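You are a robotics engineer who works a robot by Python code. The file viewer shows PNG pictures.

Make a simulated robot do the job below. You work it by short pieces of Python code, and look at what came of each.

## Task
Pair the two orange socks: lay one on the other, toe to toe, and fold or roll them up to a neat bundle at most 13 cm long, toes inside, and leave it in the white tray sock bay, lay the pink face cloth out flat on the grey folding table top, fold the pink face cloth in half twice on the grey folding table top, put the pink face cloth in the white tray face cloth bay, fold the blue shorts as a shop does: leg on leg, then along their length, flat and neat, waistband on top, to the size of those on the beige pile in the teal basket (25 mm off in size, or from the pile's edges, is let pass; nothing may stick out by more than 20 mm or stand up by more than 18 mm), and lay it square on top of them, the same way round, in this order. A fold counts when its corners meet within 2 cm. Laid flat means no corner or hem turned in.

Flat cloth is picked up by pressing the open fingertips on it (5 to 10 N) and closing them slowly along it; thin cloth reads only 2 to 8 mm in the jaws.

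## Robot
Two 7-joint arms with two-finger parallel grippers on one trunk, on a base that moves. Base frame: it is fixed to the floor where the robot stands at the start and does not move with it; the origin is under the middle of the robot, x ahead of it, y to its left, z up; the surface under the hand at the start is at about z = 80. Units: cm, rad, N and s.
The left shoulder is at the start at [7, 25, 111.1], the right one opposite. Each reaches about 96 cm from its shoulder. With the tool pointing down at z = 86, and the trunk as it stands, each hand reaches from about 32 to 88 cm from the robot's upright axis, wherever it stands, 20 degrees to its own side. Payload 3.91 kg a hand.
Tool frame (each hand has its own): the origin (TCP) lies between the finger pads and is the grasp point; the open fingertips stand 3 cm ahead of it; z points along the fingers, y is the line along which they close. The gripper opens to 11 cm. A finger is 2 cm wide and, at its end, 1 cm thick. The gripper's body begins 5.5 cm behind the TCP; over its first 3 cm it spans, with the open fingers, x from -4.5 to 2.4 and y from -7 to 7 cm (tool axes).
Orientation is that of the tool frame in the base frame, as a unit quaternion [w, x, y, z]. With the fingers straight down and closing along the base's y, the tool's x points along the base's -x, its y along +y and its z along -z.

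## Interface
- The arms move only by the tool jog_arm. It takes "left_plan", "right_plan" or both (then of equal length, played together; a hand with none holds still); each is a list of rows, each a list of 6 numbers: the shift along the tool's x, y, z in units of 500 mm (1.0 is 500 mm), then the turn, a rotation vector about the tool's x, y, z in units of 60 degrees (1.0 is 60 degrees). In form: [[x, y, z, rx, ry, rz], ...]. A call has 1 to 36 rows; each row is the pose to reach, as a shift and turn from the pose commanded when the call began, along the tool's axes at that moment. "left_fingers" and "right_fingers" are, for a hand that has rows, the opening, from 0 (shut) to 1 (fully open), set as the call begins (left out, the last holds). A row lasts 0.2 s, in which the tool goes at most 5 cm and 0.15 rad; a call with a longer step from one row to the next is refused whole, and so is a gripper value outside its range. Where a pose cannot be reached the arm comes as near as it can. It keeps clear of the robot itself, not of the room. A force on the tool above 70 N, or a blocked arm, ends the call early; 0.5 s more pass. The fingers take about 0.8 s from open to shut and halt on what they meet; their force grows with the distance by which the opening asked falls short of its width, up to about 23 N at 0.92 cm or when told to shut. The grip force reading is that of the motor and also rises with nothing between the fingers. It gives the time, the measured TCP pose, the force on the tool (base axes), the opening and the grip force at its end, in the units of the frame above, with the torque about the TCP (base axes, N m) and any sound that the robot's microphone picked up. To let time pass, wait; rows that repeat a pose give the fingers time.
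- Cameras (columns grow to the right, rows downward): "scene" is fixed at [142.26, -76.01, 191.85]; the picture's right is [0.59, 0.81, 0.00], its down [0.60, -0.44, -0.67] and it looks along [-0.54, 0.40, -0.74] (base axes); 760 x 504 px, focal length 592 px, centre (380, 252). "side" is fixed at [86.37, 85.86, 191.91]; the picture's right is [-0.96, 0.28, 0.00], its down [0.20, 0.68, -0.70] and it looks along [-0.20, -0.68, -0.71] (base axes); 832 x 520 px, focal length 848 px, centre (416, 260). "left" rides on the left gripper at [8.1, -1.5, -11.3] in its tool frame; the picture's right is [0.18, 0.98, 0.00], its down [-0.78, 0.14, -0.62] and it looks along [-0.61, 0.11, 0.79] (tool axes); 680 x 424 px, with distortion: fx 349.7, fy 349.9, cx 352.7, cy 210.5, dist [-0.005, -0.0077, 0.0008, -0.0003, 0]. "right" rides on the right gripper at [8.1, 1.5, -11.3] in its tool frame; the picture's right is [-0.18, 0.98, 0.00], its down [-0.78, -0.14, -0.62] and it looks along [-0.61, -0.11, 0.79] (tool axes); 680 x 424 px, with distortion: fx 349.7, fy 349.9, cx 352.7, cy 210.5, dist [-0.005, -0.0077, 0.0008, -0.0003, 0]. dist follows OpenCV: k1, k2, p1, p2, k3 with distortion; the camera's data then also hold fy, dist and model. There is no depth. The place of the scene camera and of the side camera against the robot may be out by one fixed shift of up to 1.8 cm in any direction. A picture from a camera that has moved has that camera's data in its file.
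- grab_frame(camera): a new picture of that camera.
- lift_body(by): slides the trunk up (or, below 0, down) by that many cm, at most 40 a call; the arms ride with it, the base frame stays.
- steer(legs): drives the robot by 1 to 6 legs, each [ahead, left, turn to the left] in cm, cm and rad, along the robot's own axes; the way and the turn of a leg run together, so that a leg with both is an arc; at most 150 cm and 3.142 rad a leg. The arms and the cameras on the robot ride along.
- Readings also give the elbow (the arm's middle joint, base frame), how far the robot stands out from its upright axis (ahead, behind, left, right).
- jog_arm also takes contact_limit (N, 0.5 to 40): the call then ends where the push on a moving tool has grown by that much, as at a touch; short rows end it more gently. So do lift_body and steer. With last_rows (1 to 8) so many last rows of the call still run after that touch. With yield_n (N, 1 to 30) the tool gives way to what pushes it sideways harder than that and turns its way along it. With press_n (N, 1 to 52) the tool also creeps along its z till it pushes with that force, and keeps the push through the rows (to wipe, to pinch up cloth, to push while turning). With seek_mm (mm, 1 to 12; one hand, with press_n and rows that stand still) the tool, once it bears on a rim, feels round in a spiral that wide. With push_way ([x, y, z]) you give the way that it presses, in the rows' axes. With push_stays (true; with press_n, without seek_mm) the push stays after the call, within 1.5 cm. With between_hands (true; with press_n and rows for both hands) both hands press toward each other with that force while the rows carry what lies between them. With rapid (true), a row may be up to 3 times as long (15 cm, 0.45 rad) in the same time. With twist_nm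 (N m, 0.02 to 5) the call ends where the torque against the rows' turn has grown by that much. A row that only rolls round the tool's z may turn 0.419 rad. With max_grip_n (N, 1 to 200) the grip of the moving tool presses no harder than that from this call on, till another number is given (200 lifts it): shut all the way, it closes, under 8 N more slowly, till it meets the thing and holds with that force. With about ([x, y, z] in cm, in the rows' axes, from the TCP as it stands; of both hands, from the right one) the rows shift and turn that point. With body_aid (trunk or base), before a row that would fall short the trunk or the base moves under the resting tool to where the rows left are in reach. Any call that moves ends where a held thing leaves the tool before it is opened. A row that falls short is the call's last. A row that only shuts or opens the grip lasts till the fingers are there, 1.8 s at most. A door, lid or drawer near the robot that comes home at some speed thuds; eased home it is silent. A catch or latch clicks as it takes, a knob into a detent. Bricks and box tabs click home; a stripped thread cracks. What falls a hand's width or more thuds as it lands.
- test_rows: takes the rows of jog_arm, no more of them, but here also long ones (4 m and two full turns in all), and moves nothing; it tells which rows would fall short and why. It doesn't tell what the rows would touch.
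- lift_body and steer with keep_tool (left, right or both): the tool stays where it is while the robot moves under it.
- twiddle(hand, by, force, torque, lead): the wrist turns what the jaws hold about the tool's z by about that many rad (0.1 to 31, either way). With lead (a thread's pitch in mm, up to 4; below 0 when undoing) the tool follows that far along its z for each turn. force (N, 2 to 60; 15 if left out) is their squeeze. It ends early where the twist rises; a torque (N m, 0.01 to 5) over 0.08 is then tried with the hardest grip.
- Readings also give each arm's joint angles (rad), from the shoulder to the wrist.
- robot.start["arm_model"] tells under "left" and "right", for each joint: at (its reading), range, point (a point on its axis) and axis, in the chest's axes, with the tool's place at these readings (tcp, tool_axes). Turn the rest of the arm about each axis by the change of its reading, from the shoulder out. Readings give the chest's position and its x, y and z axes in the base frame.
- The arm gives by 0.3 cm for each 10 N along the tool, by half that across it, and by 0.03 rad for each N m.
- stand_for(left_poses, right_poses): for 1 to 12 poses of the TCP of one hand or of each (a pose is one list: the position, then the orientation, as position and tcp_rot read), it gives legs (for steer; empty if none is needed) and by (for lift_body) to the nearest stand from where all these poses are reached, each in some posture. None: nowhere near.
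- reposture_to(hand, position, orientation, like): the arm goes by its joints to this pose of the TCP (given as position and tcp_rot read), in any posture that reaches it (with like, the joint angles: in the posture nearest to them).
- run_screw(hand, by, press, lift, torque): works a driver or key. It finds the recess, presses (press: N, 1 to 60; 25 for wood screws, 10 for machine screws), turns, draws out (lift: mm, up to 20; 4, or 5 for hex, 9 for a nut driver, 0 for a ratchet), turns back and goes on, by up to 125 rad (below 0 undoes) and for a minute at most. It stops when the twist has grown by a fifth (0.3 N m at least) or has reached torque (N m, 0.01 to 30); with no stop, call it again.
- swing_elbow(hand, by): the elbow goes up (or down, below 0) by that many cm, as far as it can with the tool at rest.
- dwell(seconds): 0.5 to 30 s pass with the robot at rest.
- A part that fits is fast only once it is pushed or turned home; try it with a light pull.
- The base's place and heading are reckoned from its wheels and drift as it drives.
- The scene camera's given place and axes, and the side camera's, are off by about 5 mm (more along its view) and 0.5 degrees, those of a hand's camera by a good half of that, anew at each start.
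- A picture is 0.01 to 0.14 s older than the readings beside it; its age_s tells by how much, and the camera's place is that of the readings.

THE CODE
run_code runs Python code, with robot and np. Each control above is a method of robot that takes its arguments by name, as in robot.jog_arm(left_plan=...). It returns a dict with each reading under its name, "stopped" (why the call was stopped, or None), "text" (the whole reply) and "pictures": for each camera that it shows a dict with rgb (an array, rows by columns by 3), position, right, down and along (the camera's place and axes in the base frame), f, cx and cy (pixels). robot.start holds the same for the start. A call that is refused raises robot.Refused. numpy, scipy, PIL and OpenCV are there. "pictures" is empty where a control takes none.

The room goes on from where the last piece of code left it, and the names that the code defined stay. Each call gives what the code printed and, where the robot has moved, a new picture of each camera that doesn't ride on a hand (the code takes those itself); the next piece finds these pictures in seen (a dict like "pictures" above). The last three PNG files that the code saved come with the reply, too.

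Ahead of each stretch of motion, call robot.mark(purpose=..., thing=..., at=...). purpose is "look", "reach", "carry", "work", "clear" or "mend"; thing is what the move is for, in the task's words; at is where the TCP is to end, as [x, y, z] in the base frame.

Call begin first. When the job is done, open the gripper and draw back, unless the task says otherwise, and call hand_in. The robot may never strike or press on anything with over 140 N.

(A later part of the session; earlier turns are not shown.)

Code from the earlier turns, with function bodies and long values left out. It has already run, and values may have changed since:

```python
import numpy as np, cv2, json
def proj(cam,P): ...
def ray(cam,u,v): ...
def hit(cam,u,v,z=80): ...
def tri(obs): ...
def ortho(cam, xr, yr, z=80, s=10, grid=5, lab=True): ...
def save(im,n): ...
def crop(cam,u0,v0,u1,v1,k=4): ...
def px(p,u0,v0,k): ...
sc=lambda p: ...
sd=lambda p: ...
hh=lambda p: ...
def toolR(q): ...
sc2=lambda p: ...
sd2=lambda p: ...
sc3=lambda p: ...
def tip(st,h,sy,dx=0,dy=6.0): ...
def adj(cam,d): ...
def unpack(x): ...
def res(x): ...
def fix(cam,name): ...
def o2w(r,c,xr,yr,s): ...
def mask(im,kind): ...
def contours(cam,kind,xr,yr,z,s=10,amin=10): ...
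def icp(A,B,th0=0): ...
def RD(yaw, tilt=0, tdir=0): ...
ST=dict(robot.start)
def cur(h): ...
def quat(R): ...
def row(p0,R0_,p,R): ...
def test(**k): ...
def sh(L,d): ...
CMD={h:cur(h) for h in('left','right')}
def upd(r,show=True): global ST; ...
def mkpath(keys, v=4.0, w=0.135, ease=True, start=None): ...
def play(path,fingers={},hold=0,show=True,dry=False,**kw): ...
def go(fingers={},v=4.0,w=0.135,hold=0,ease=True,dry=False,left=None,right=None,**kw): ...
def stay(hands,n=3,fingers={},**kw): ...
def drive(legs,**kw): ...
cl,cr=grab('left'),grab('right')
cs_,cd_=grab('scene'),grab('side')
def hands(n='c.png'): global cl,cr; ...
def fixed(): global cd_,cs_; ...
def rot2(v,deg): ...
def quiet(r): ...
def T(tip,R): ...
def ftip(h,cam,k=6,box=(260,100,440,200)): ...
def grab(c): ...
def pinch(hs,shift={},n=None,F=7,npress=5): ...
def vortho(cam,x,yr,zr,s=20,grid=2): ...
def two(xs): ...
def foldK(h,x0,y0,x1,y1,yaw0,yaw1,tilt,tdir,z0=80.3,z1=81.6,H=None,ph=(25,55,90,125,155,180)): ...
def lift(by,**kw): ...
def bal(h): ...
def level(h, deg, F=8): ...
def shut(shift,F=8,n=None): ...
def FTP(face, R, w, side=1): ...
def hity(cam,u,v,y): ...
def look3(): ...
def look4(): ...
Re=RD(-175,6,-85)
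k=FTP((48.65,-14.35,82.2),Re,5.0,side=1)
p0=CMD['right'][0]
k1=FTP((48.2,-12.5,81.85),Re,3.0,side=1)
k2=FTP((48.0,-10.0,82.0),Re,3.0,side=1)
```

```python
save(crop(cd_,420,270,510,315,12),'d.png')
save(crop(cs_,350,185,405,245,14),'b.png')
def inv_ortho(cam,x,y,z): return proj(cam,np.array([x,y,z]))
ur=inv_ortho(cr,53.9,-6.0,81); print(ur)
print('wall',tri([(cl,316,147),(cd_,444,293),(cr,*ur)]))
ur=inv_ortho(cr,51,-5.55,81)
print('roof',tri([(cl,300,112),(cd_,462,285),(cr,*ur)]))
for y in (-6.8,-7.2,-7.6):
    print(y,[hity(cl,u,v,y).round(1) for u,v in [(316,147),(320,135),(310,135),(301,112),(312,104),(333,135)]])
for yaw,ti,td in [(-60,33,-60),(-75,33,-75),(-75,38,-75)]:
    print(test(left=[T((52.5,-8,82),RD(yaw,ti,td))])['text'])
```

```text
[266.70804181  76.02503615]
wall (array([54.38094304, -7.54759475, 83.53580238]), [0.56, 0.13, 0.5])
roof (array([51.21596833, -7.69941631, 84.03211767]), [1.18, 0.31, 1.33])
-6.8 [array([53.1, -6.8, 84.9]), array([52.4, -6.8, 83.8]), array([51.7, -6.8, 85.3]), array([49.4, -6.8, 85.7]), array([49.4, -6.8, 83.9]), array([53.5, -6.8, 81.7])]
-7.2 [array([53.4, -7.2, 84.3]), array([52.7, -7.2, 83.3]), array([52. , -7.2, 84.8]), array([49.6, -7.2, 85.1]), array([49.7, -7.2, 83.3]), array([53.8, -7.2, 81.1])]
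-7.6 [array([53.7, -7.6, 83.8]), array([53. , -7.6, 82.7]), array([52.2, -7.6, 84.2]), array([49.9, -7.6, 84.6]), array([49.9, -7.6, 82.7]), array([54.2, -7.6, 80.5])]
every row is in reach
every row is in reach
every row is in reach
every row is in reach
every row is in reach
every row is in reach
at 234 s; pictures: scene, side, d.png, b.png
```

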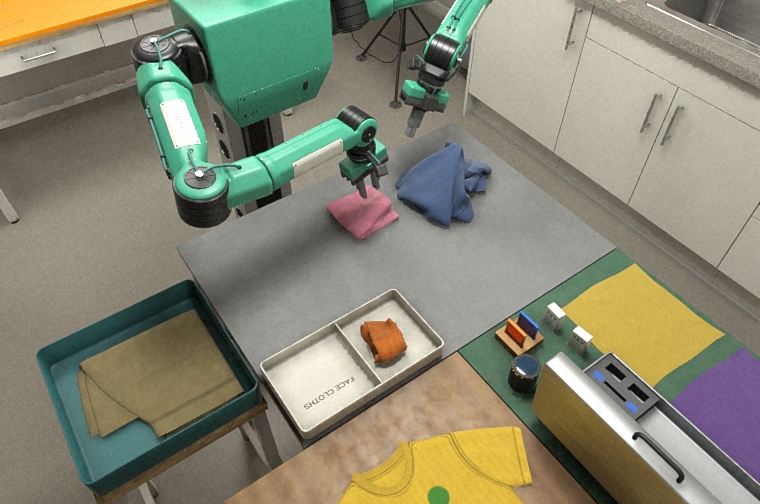

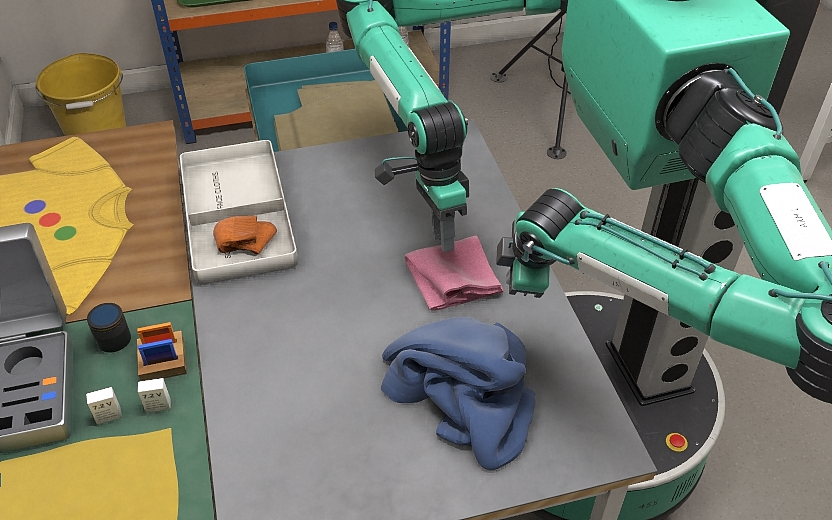

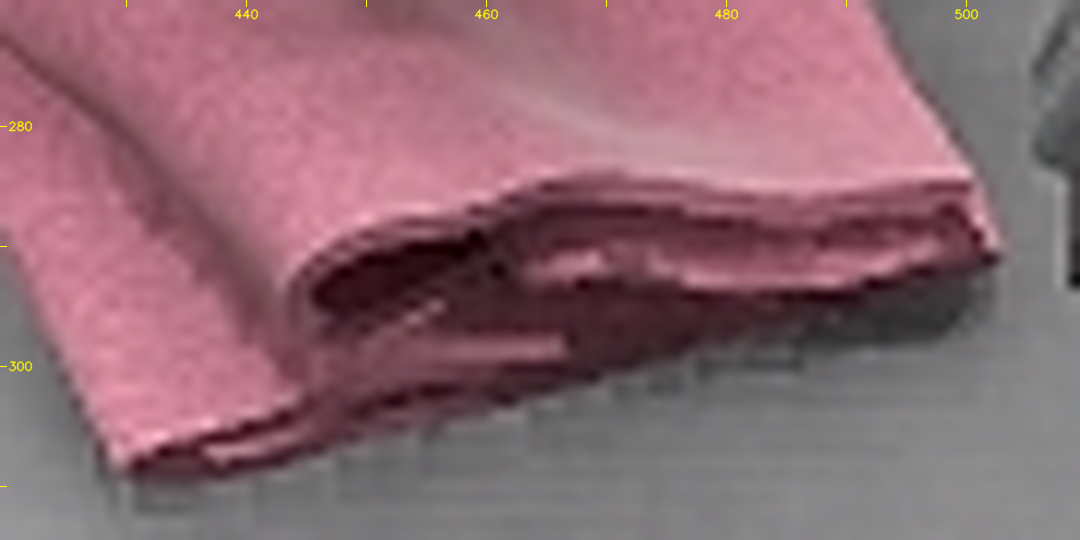

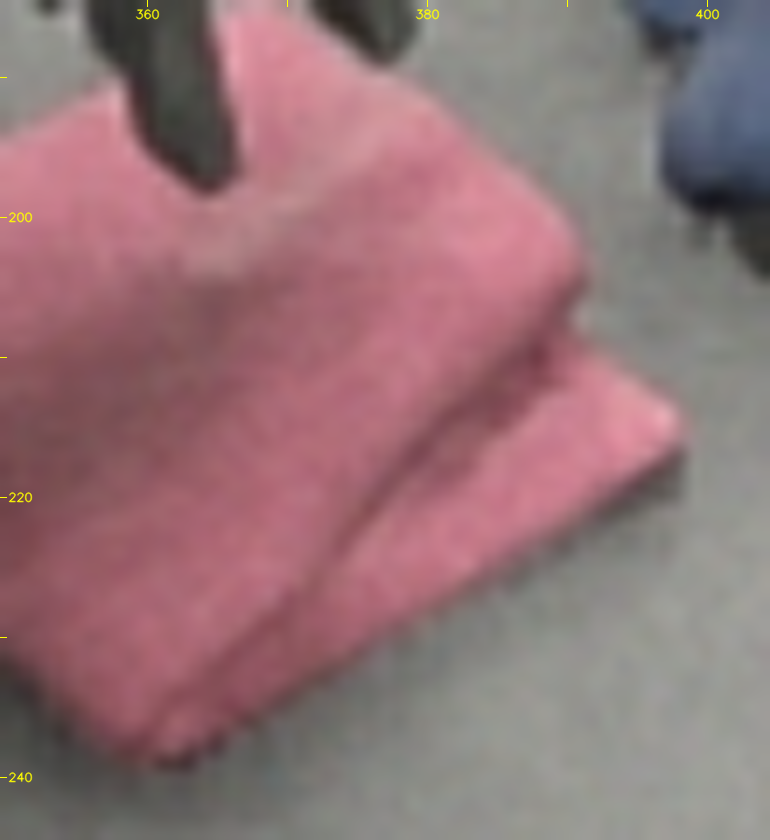

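```python
save(crop(cd_,370,305,550,480,5),'d.png')
save(crop(cs_,385,130,505,235,8),'b.png')
save(crop(cl,350,0,680,290,3),'a.png')
```

```text
at 234 s; pictures: d.png, b.png, a.png
```

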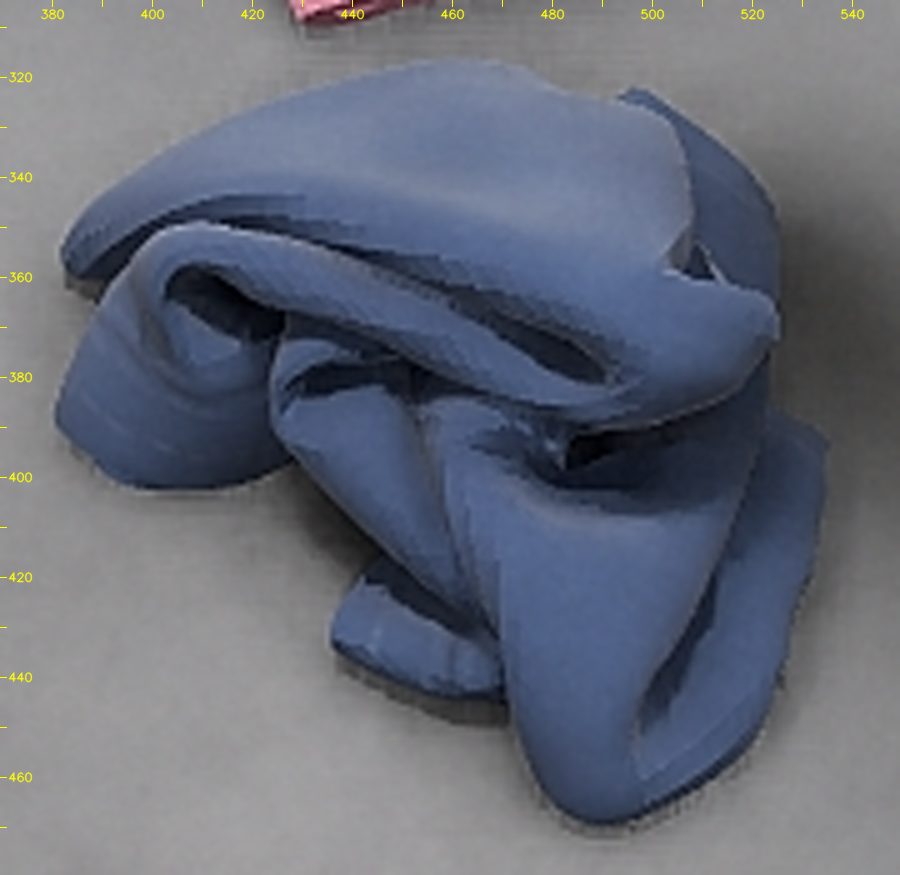

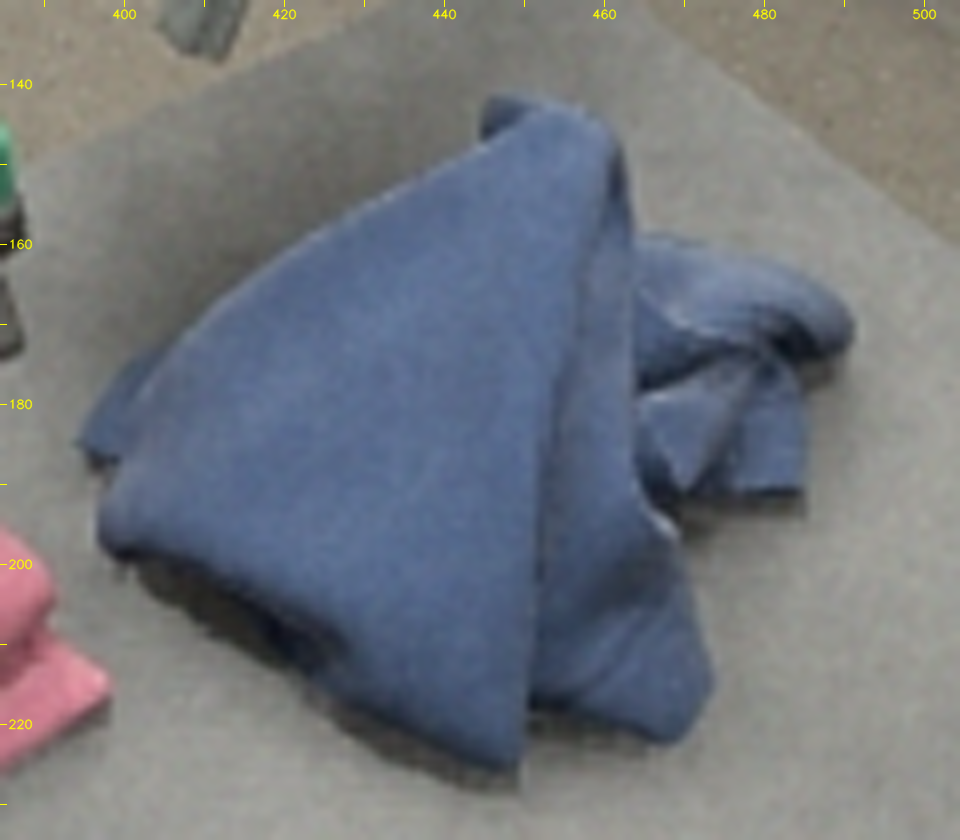

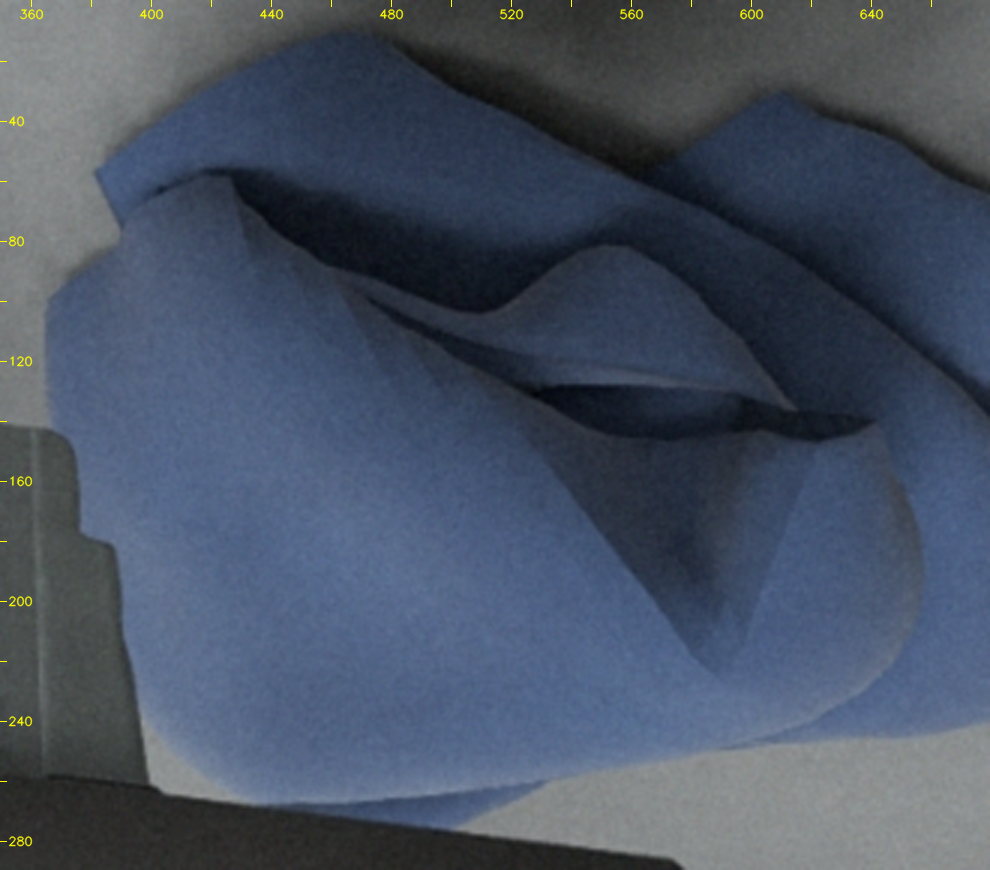

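```python
print('peak',tri([(cd_,525,367),(cs_,447,143),(cl,640,140)]))
print('notch',tri([(cd_,502,358),(cl,590,224)]))
print('corner',tri([(cd_,503,328),(cl,425,58)]))
print('top',tri([(cd_,500,380),(cs_,458,146)]))
```

```text
peak (array([48.97139455, 15.14767531, 89.05718177]), [0.22, 0.13, 0.22])
notch (array([52.50437121, 13.91522848, 91.30196923]), [0.04, 0.04])
corner (array([46.87373612,  2.36159802, 82.51145481]), [0.61, 0.61])
top (array([53.04869916, 16.13929738, 89.57852039]), [0.55, 0.55])
at 234 s; pictures: none, as the robot has not moved
```

```python
robot.mark(purpose='mend',thing='pink face cloth, pleated far corner',at=[54,-3.5,88.5])
Rm=RD(-75,35,-75)
face=np.array([52.8,-8.2,83.0])
L=[FTP((50,0,92),RD(-50,30,-80),4.6,side=-1),FTP(face-4.0*Rm[:,2]+np.array([0,0.3,0]),Rm,4.6,side=-1)]
Rk=[T((53,-18,91),RD(-178,8,92)),T((53,-22,91),RD(-180,10,90))]
r=go(left=L,right=Rk,fingers={'left':4.6,'right':5.0},v=3)
hands(); fixed()
save(crop(cl,170,0,480,200,4),'b.png'); save(crop(cd_,390,220,540,330,7),'d.png')
```

```text
t=236.6 stopped=None
 left p=[53.98, -3.39, 88.57] F=[-0.3, 0.5, -0.6] w=4.58 g=0.0
 right p=[52.97, -22.49, 93.92] F=[0.3, 0.2, -0.4] w=5.05 g=0.1
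  note: ["left joints allow a turn about the tool's z of: [3.142, -3.142]", "right joints allow a turn about the tool's z of: [1.396, -4.538]"]
at 237 s; pictures: scene, side, c.png, b.png, d.png
```

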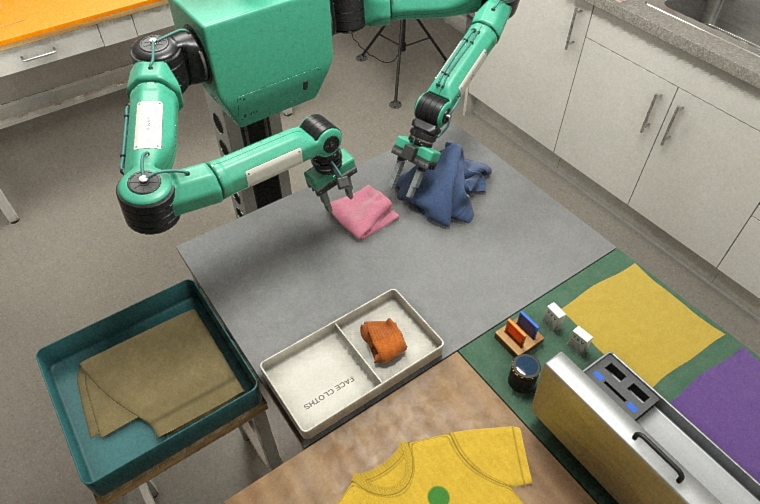

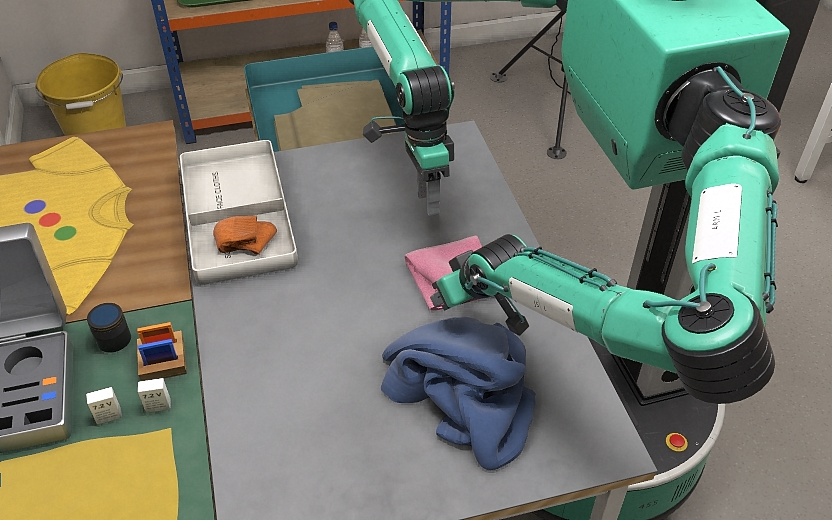

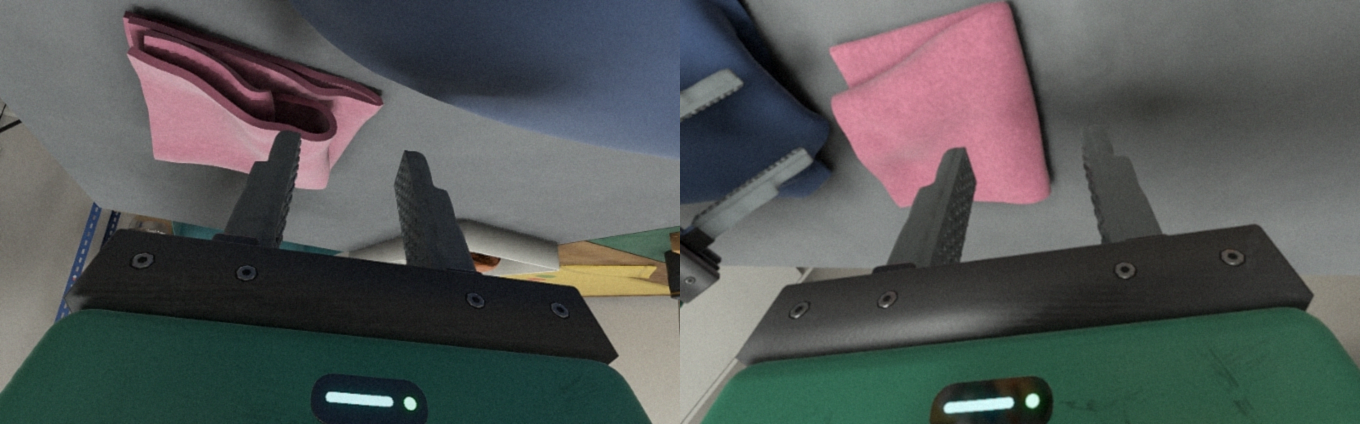

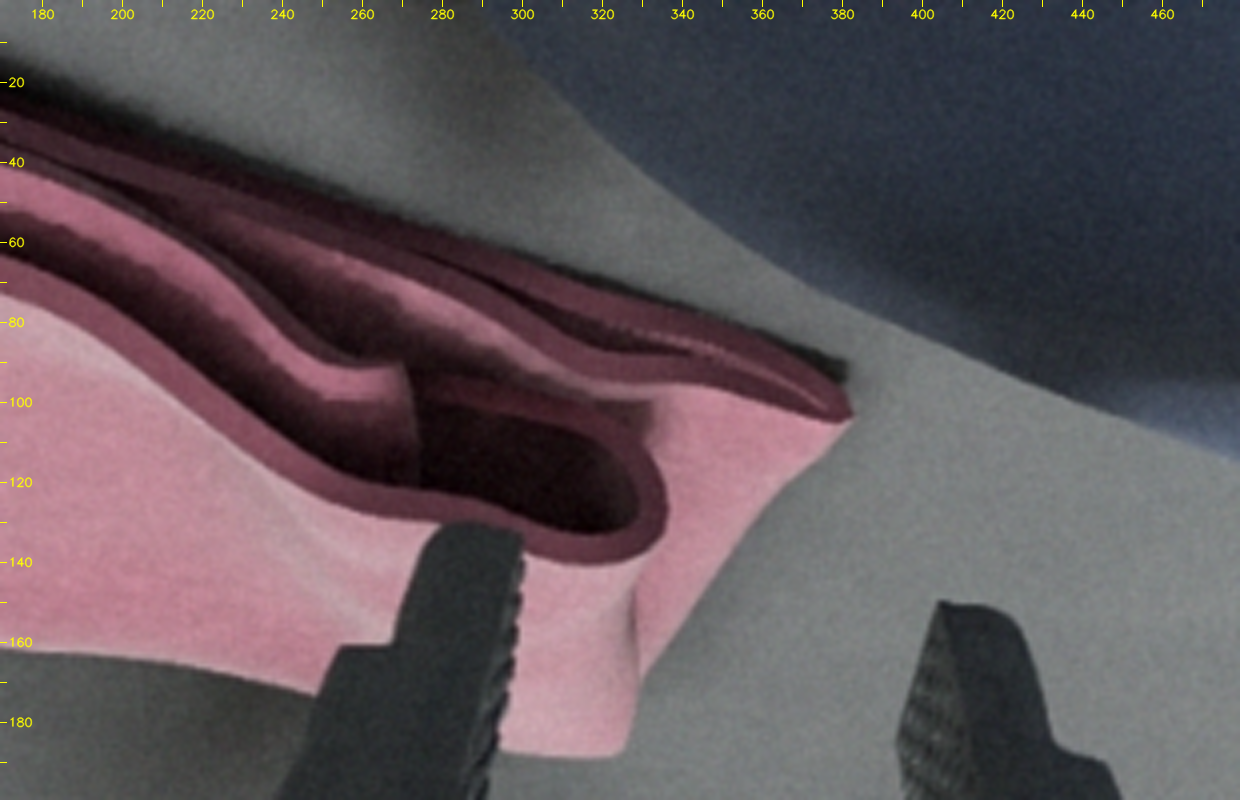

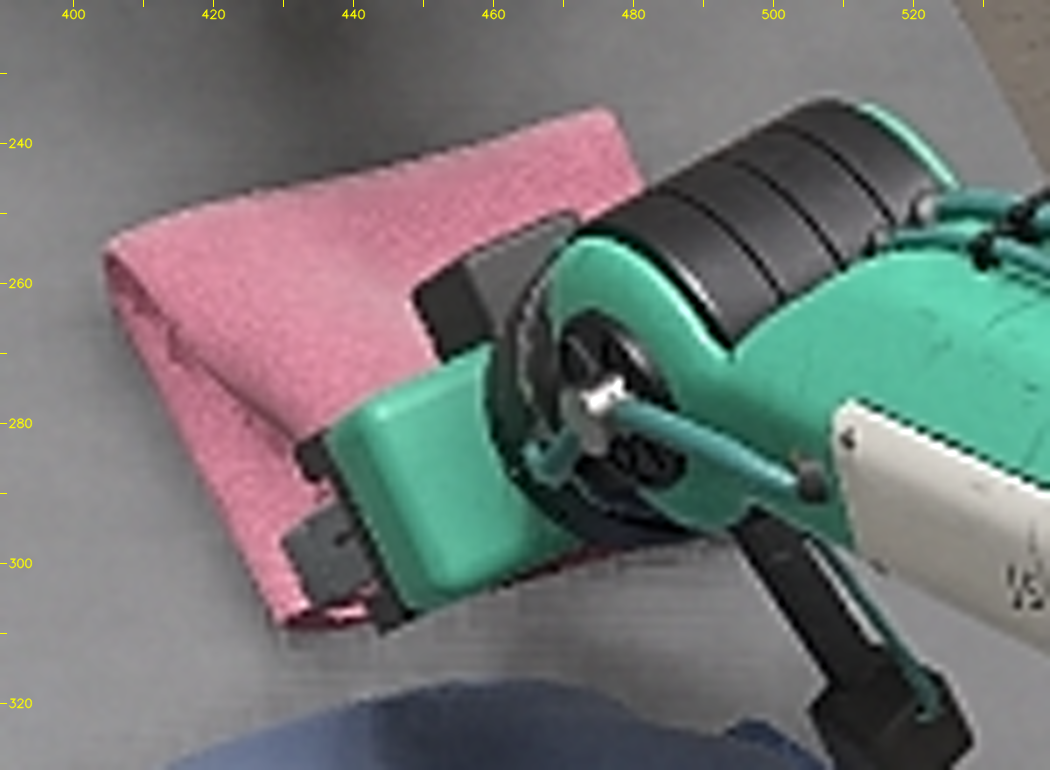

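```python
ims=[grab('left')['rgb'].astype(float) for i in range(6)]
m=np.mean(ims,0)
c2=dict(cl); c2['rgb']=np.clip((m/255)**.5*300-20,0,255).astype(np.uint8)
def yortho(cam,y,xr,zr,s=60,grid=1):
    xs=xr[1]-(np.arange(int((xr[1]-xr[0])*s))+.5)/s; zs=zr[1]-(np.arange(int((zr[1]-zr[0])*s))+.5)/s
    Zz,Xx=np.meshgrid(zs,xs,indexing='ij')
    uv=proj(cam,np.stack([Xx,np.full_like(Xx,y),Zz],-1)).astype(np.float32)
    im=cv2.remap(np.ascontiguousarray(cam['rgb']),uv[...,0],uv[...,1],cv2.INTER_CUBIC); ov=im.copy()
    for z in np.arange(np.ceil(zr[0]/grid)*grid,zr[1],grid):
        r=int((zr[1]-z)*s); cv2.line(ov,(0,r),(im.shape[1],r),(255,255,255),1)
    for x in np.arange(np.ceil(xr[0]/grid)*grid,xr[1],grid):
        c=int((xr[1]-x)*s); cv2.line(ov,(c,0),(c,im.shape[0]),(255,255,255),1)
    im=cv2.addWeighted(ov,.12,im,.88,0)
    for z in np.arange(np.ceil(zr[0]/grid)*grid,zr[1],grid): cv2.putText(im,'%g'%z,(2,int((zr[1]-z)*s)-2),0,.4,(255,255,0),1,cv2.LINE_AA)
    for x in np.arange(np.ceil(xr[0]/grid)*grid,xr[1],grid): cv2.putText(im,'%g'%x,(int((xr[1]-x)*s)+2,12),0,.4,(255,255,0),1,cv2.LINE_AA)
    return im
save(yortho(c2,-7.2,(42,59),(79,87),s=75),'a.png')
save(crop(c2,220,50,350,150,10)[::-1,::-1].copy(),'b.png')
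save(ortho(cr,(40,60),(-23,-2),z=81.0,s=40,grid=1),'d.png')
print(cl['position'],cr['position'])
```

```text
[49.2555807   9.02246312 93.19102228] [ 60.7902175  -26.03288034 104.92647784]
at 237 s; pictures: a.png, b.png, d.png
```

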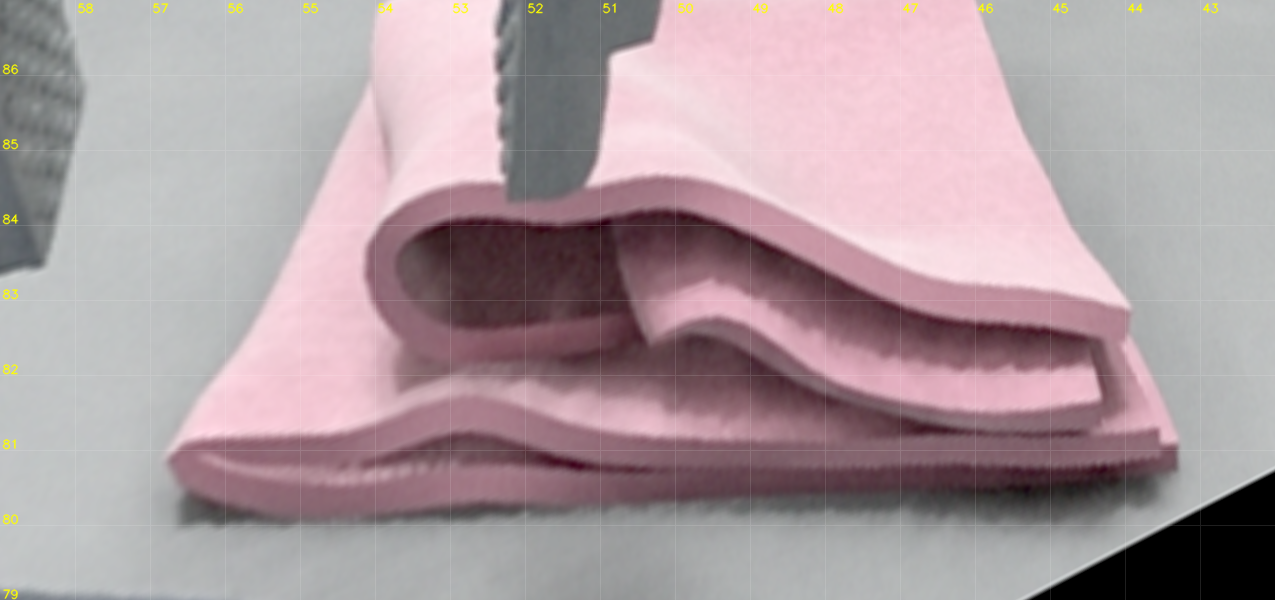

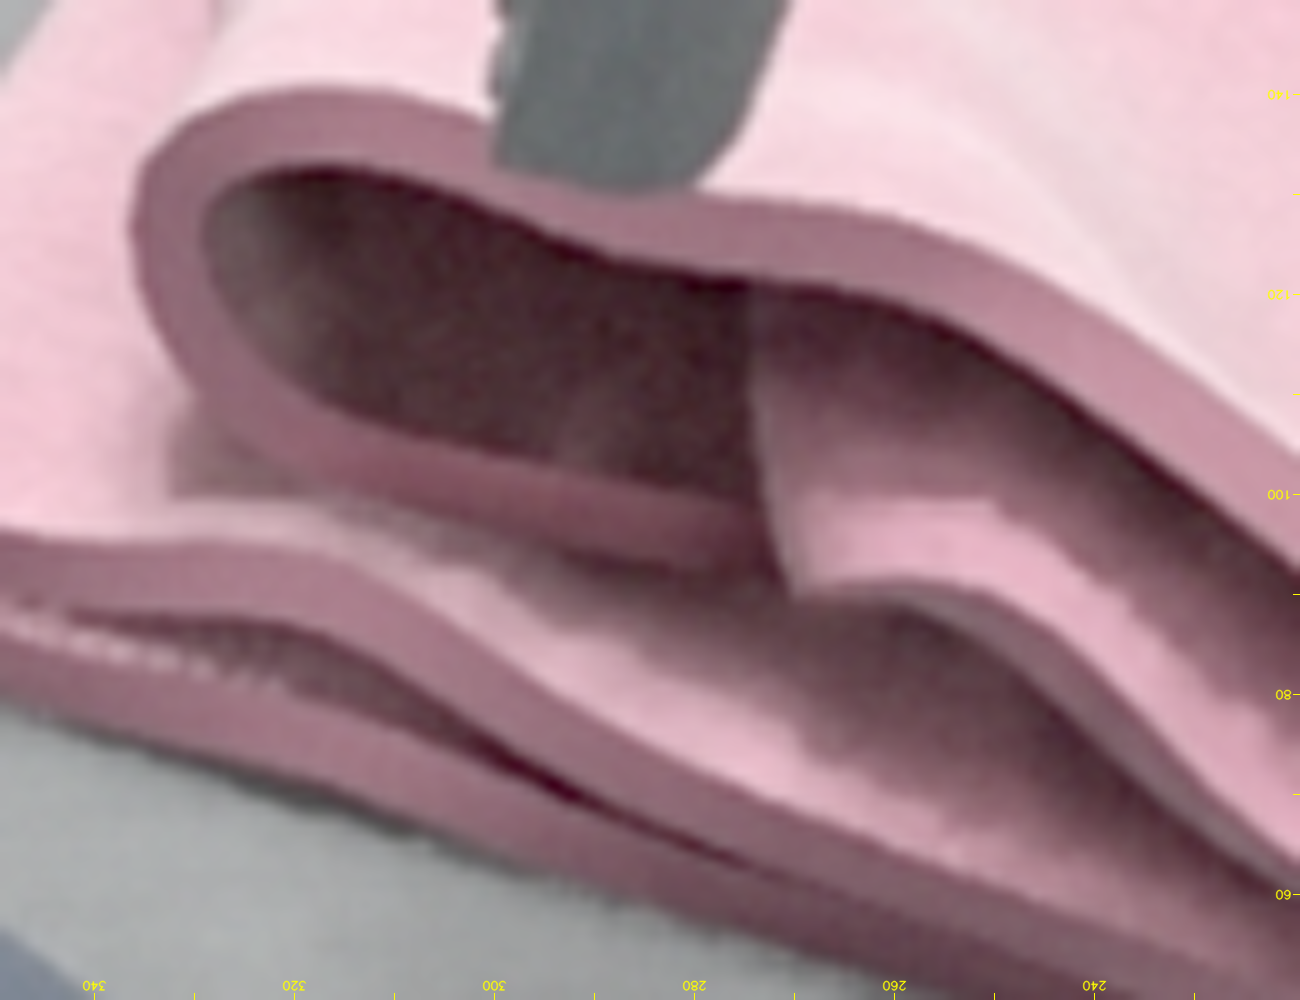

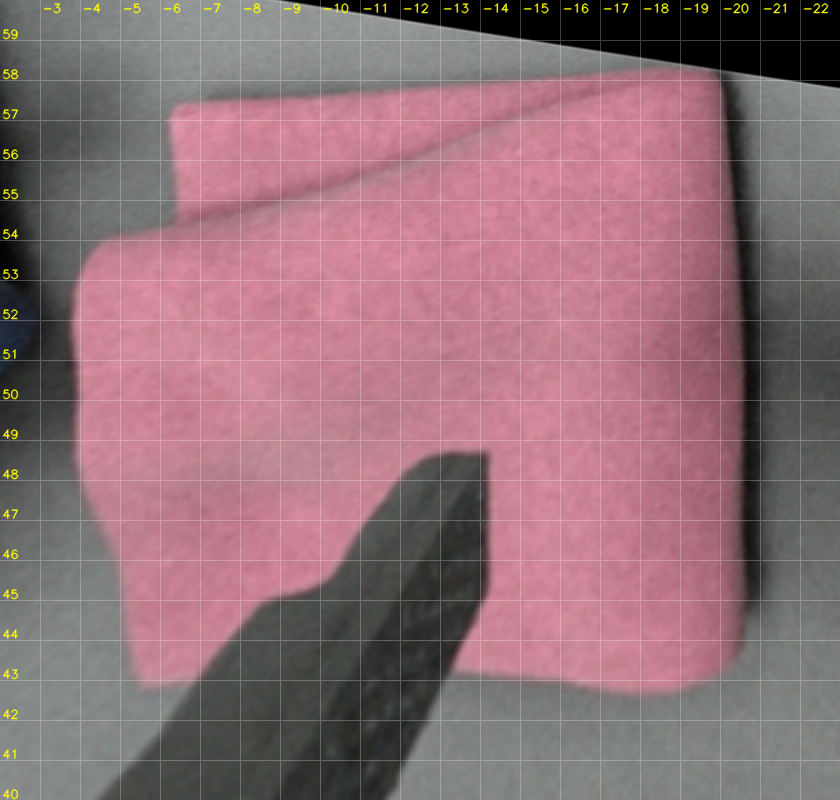

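```python
robot.mark(purpose='mend',thing='pink face cloth, take it by the fold to let a pleat fall out',at=[50.8,-19.8,84])
Ra=RD(-177,12,93); w=4.5
k1=FTP((51.0,-17.1,85.5),Ra,w,side=-1); k2=FTP((50.8,-16.9,82.3),Ra,w,side=-1); k3=FTP((50.8,-16.9,81.4),Ra,w,side=-1)
r=go(right=[k1,k2],fingers={'right':w},v=2.5)
r=go(right=[k3],v=0.5,contact_limit=4)
p,R=cur('right'); ww=ST['right_grip_width']
print('inner',p+3*R[:,2]-R[:,1]*ww/2,'outer',p+3*R[:,2]+R[:,1]*ww/2,bal('right'))
hands(); fixed()
save(crop(cs_,310,170,410,250,9),'b.png')
```

```text
t=238.0 stopped=None
 left p=[54.0, -3.37, 88.57] F=[-0.3, 0.4, -0.5] w=4.58 g=0.0
 right p=[50.94, -19.73, 84.65] F=[0.3, -0.1, 0.4] w=4.55 g=0.0
  note: ["right joints allow a turn about the tool's z of: [1.92, -4.712]"]
t=239.0 stopped=None
 left p=[53.98, -3.38, 88.59] F=[-0.2, 0.5, -0.4] w=4.58 g=0.0
 right p=[50.93, -19.75, 83.92] F=[0.5, -0.4, 3.4] w=4.55 g=0.4
  note: ["right joints allow a turn about the tool's z of: [1.92, -4.712]"]
inner [ 50.76372959 -16.91768796  81.44492674] outer [ 51.00350765 -21.36629593  80.52032221] (array([-0.24, -2.64]), array([ 0.05, -0.98, -0.2 ]))
at 239 s; pictures: scene, side, c.png, b.png
```

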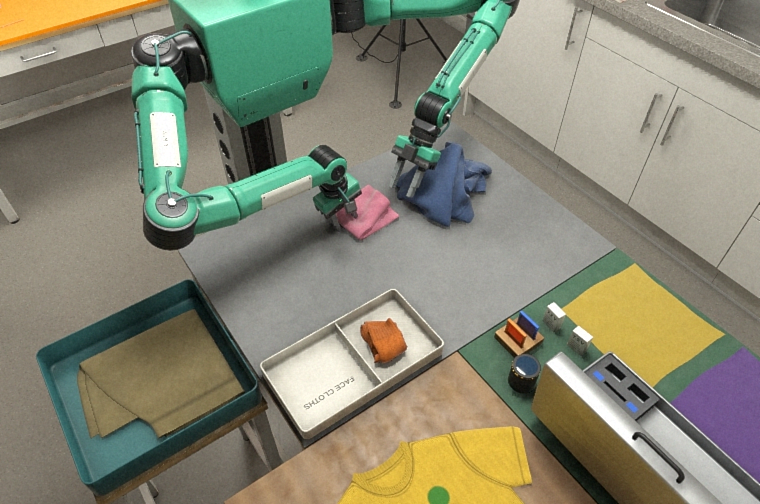

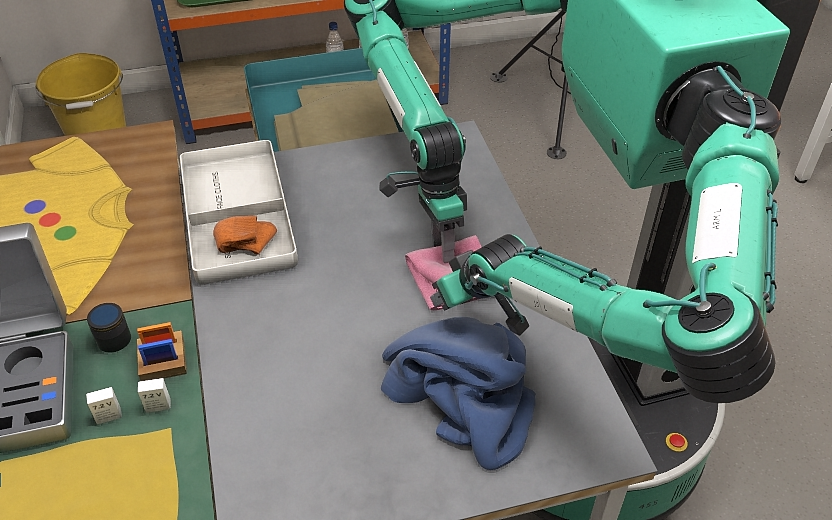

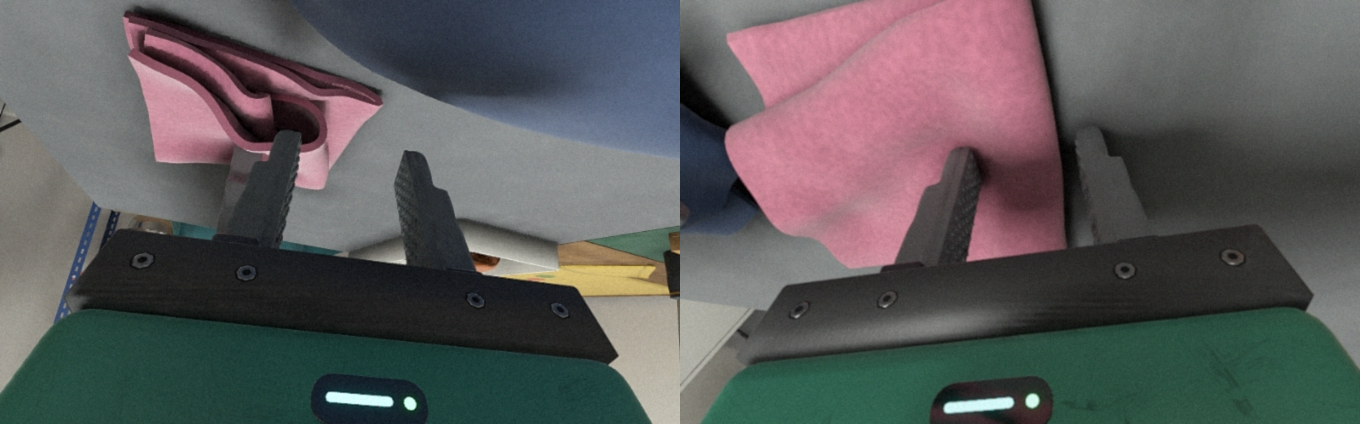

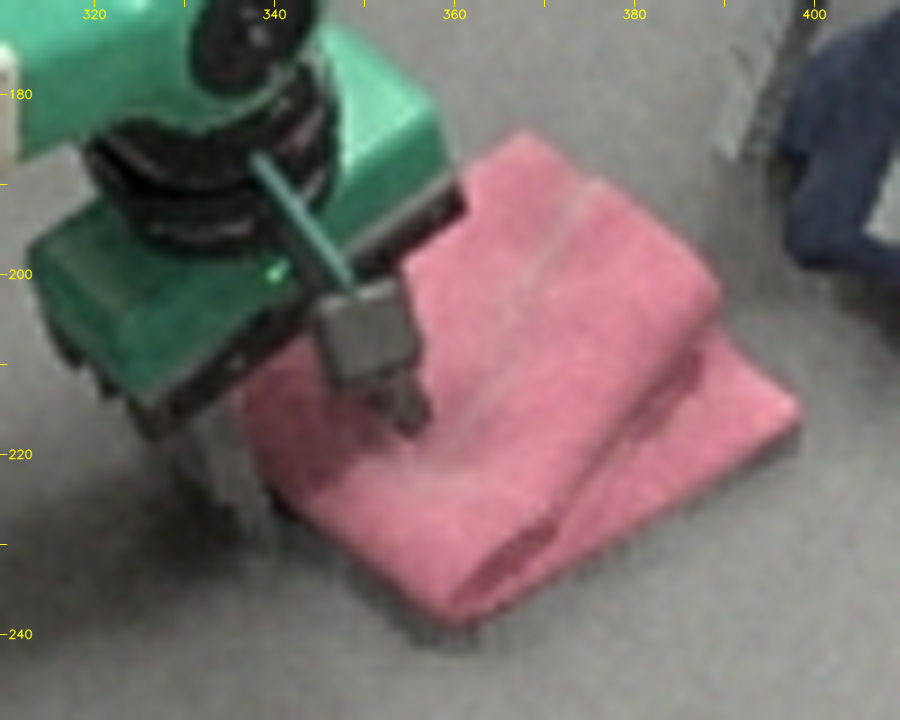

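```python
p,R=CMD['right']; face=p+3*R[:,2]-R[:,1]*4.55/2
n=12; path=[]
for i in range(n):
    wi=max(4.55-0.29*(i+1.5),1.6); th=min(24,np.degrees(np.arcsin(min(1,0.95/(wi+0.3)))) )
    th=max(th,12)
    path.append(FTP(face,RD(-177,th,93),wi,side=-1))
r=play({'right':path},fingers={'right':0},press_n=4,max_grip_n=7)
p,R=cur('right'); ww=ST['right_grip_width']
print('inner',p+3*R[:,2]-R[:,1]*ww/2,'outer',p+3*R[:,2]+R[:,1]*ww/2,bal('right'))
hands(); fixed()
save(crop(cs_,310,170,410,250,9),'b.png')
```

```text
t=241.9 stopped=None
 left p=[53.99, -3.39, 88.59] F=[-0.5, 0.3, -0.6] w=4.58 g=0.1
 right p=[50.84, -18.91, 83.87] F=[0.3, -0.7, 3.2] w=1.75 g=5.1
  note: ["right joints allow a turn about the tool's z of: [2.269, -5.236]"]
inner [ 50.72220644 -16.90230587  81.47815679] outer [ 50.80204466 -18.50153341  80.7720427 ] (array([0.43, 0.29]), array([ 0.05, -0.91, -0.4 ]))
at 242 s; pictures: scene, side, c.png, b.png
```

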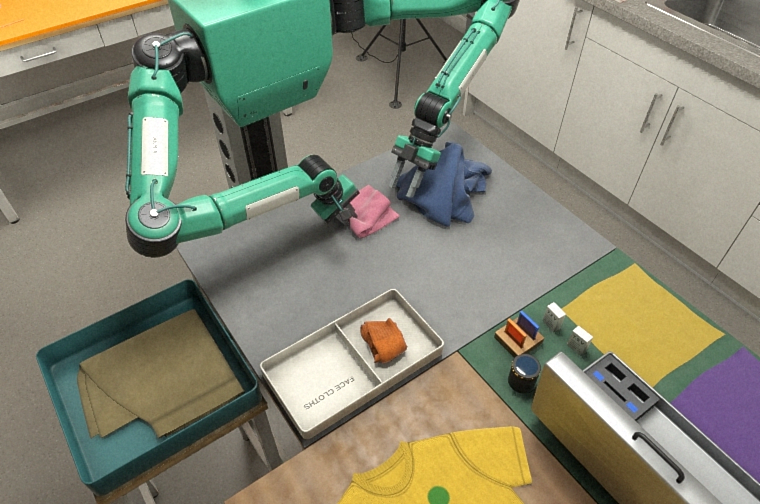

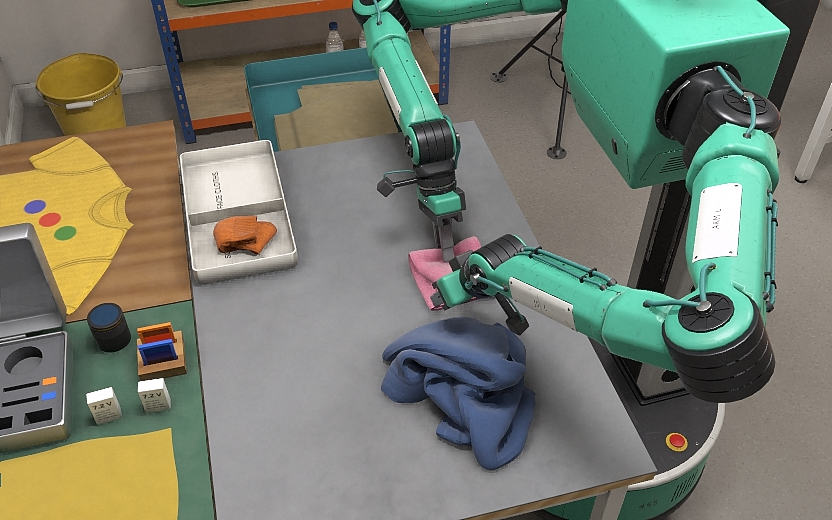

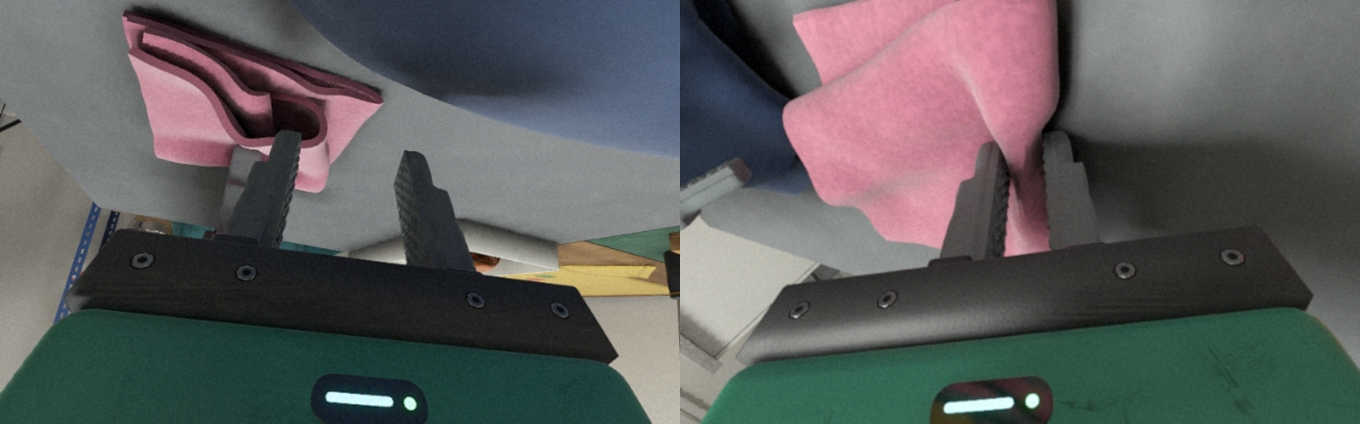

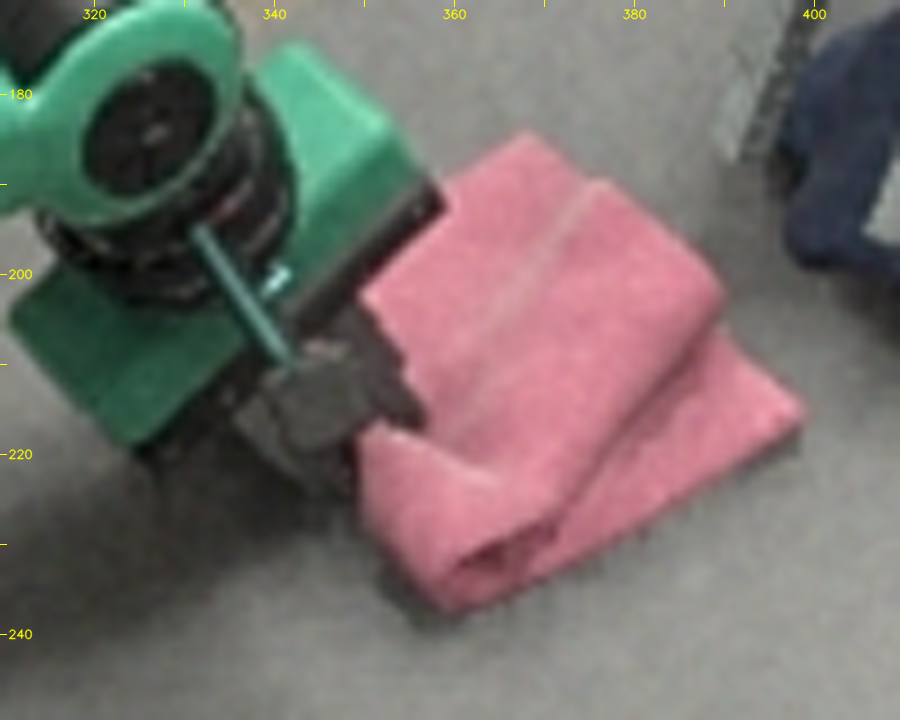

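```python
r=go(right=[T((50.8,-17.3,84),RD(-177,20,93)),T((50.8,-16.5,90),RD(-177,10,93)),T((50.8,-16.5,95.5),RD(-177,0,93))],v=2.5,max_grip_n=15)
hands(); fixed()
save(crop(cs_,300,140,410,250,8),'b.png'); save(crop(cd_,390,190,540,330,7),'d.png')
```

```text
t=244.2 stopped=None
 left p=[54.0, -3.37, 88.58] F=[-0.2, 0.4, -0.6] w=4.58 g=0.1
 right p=[50.85, -16.43, 98.5] F=[0.3, -0.4, -0.5] w=1.02 g=13.6
  note: ["right joints allow a turn about the tool's z of: [1.222, -4.712]"]
at 245 s; pictures: scene, side, c.png, b.png, d.png
```

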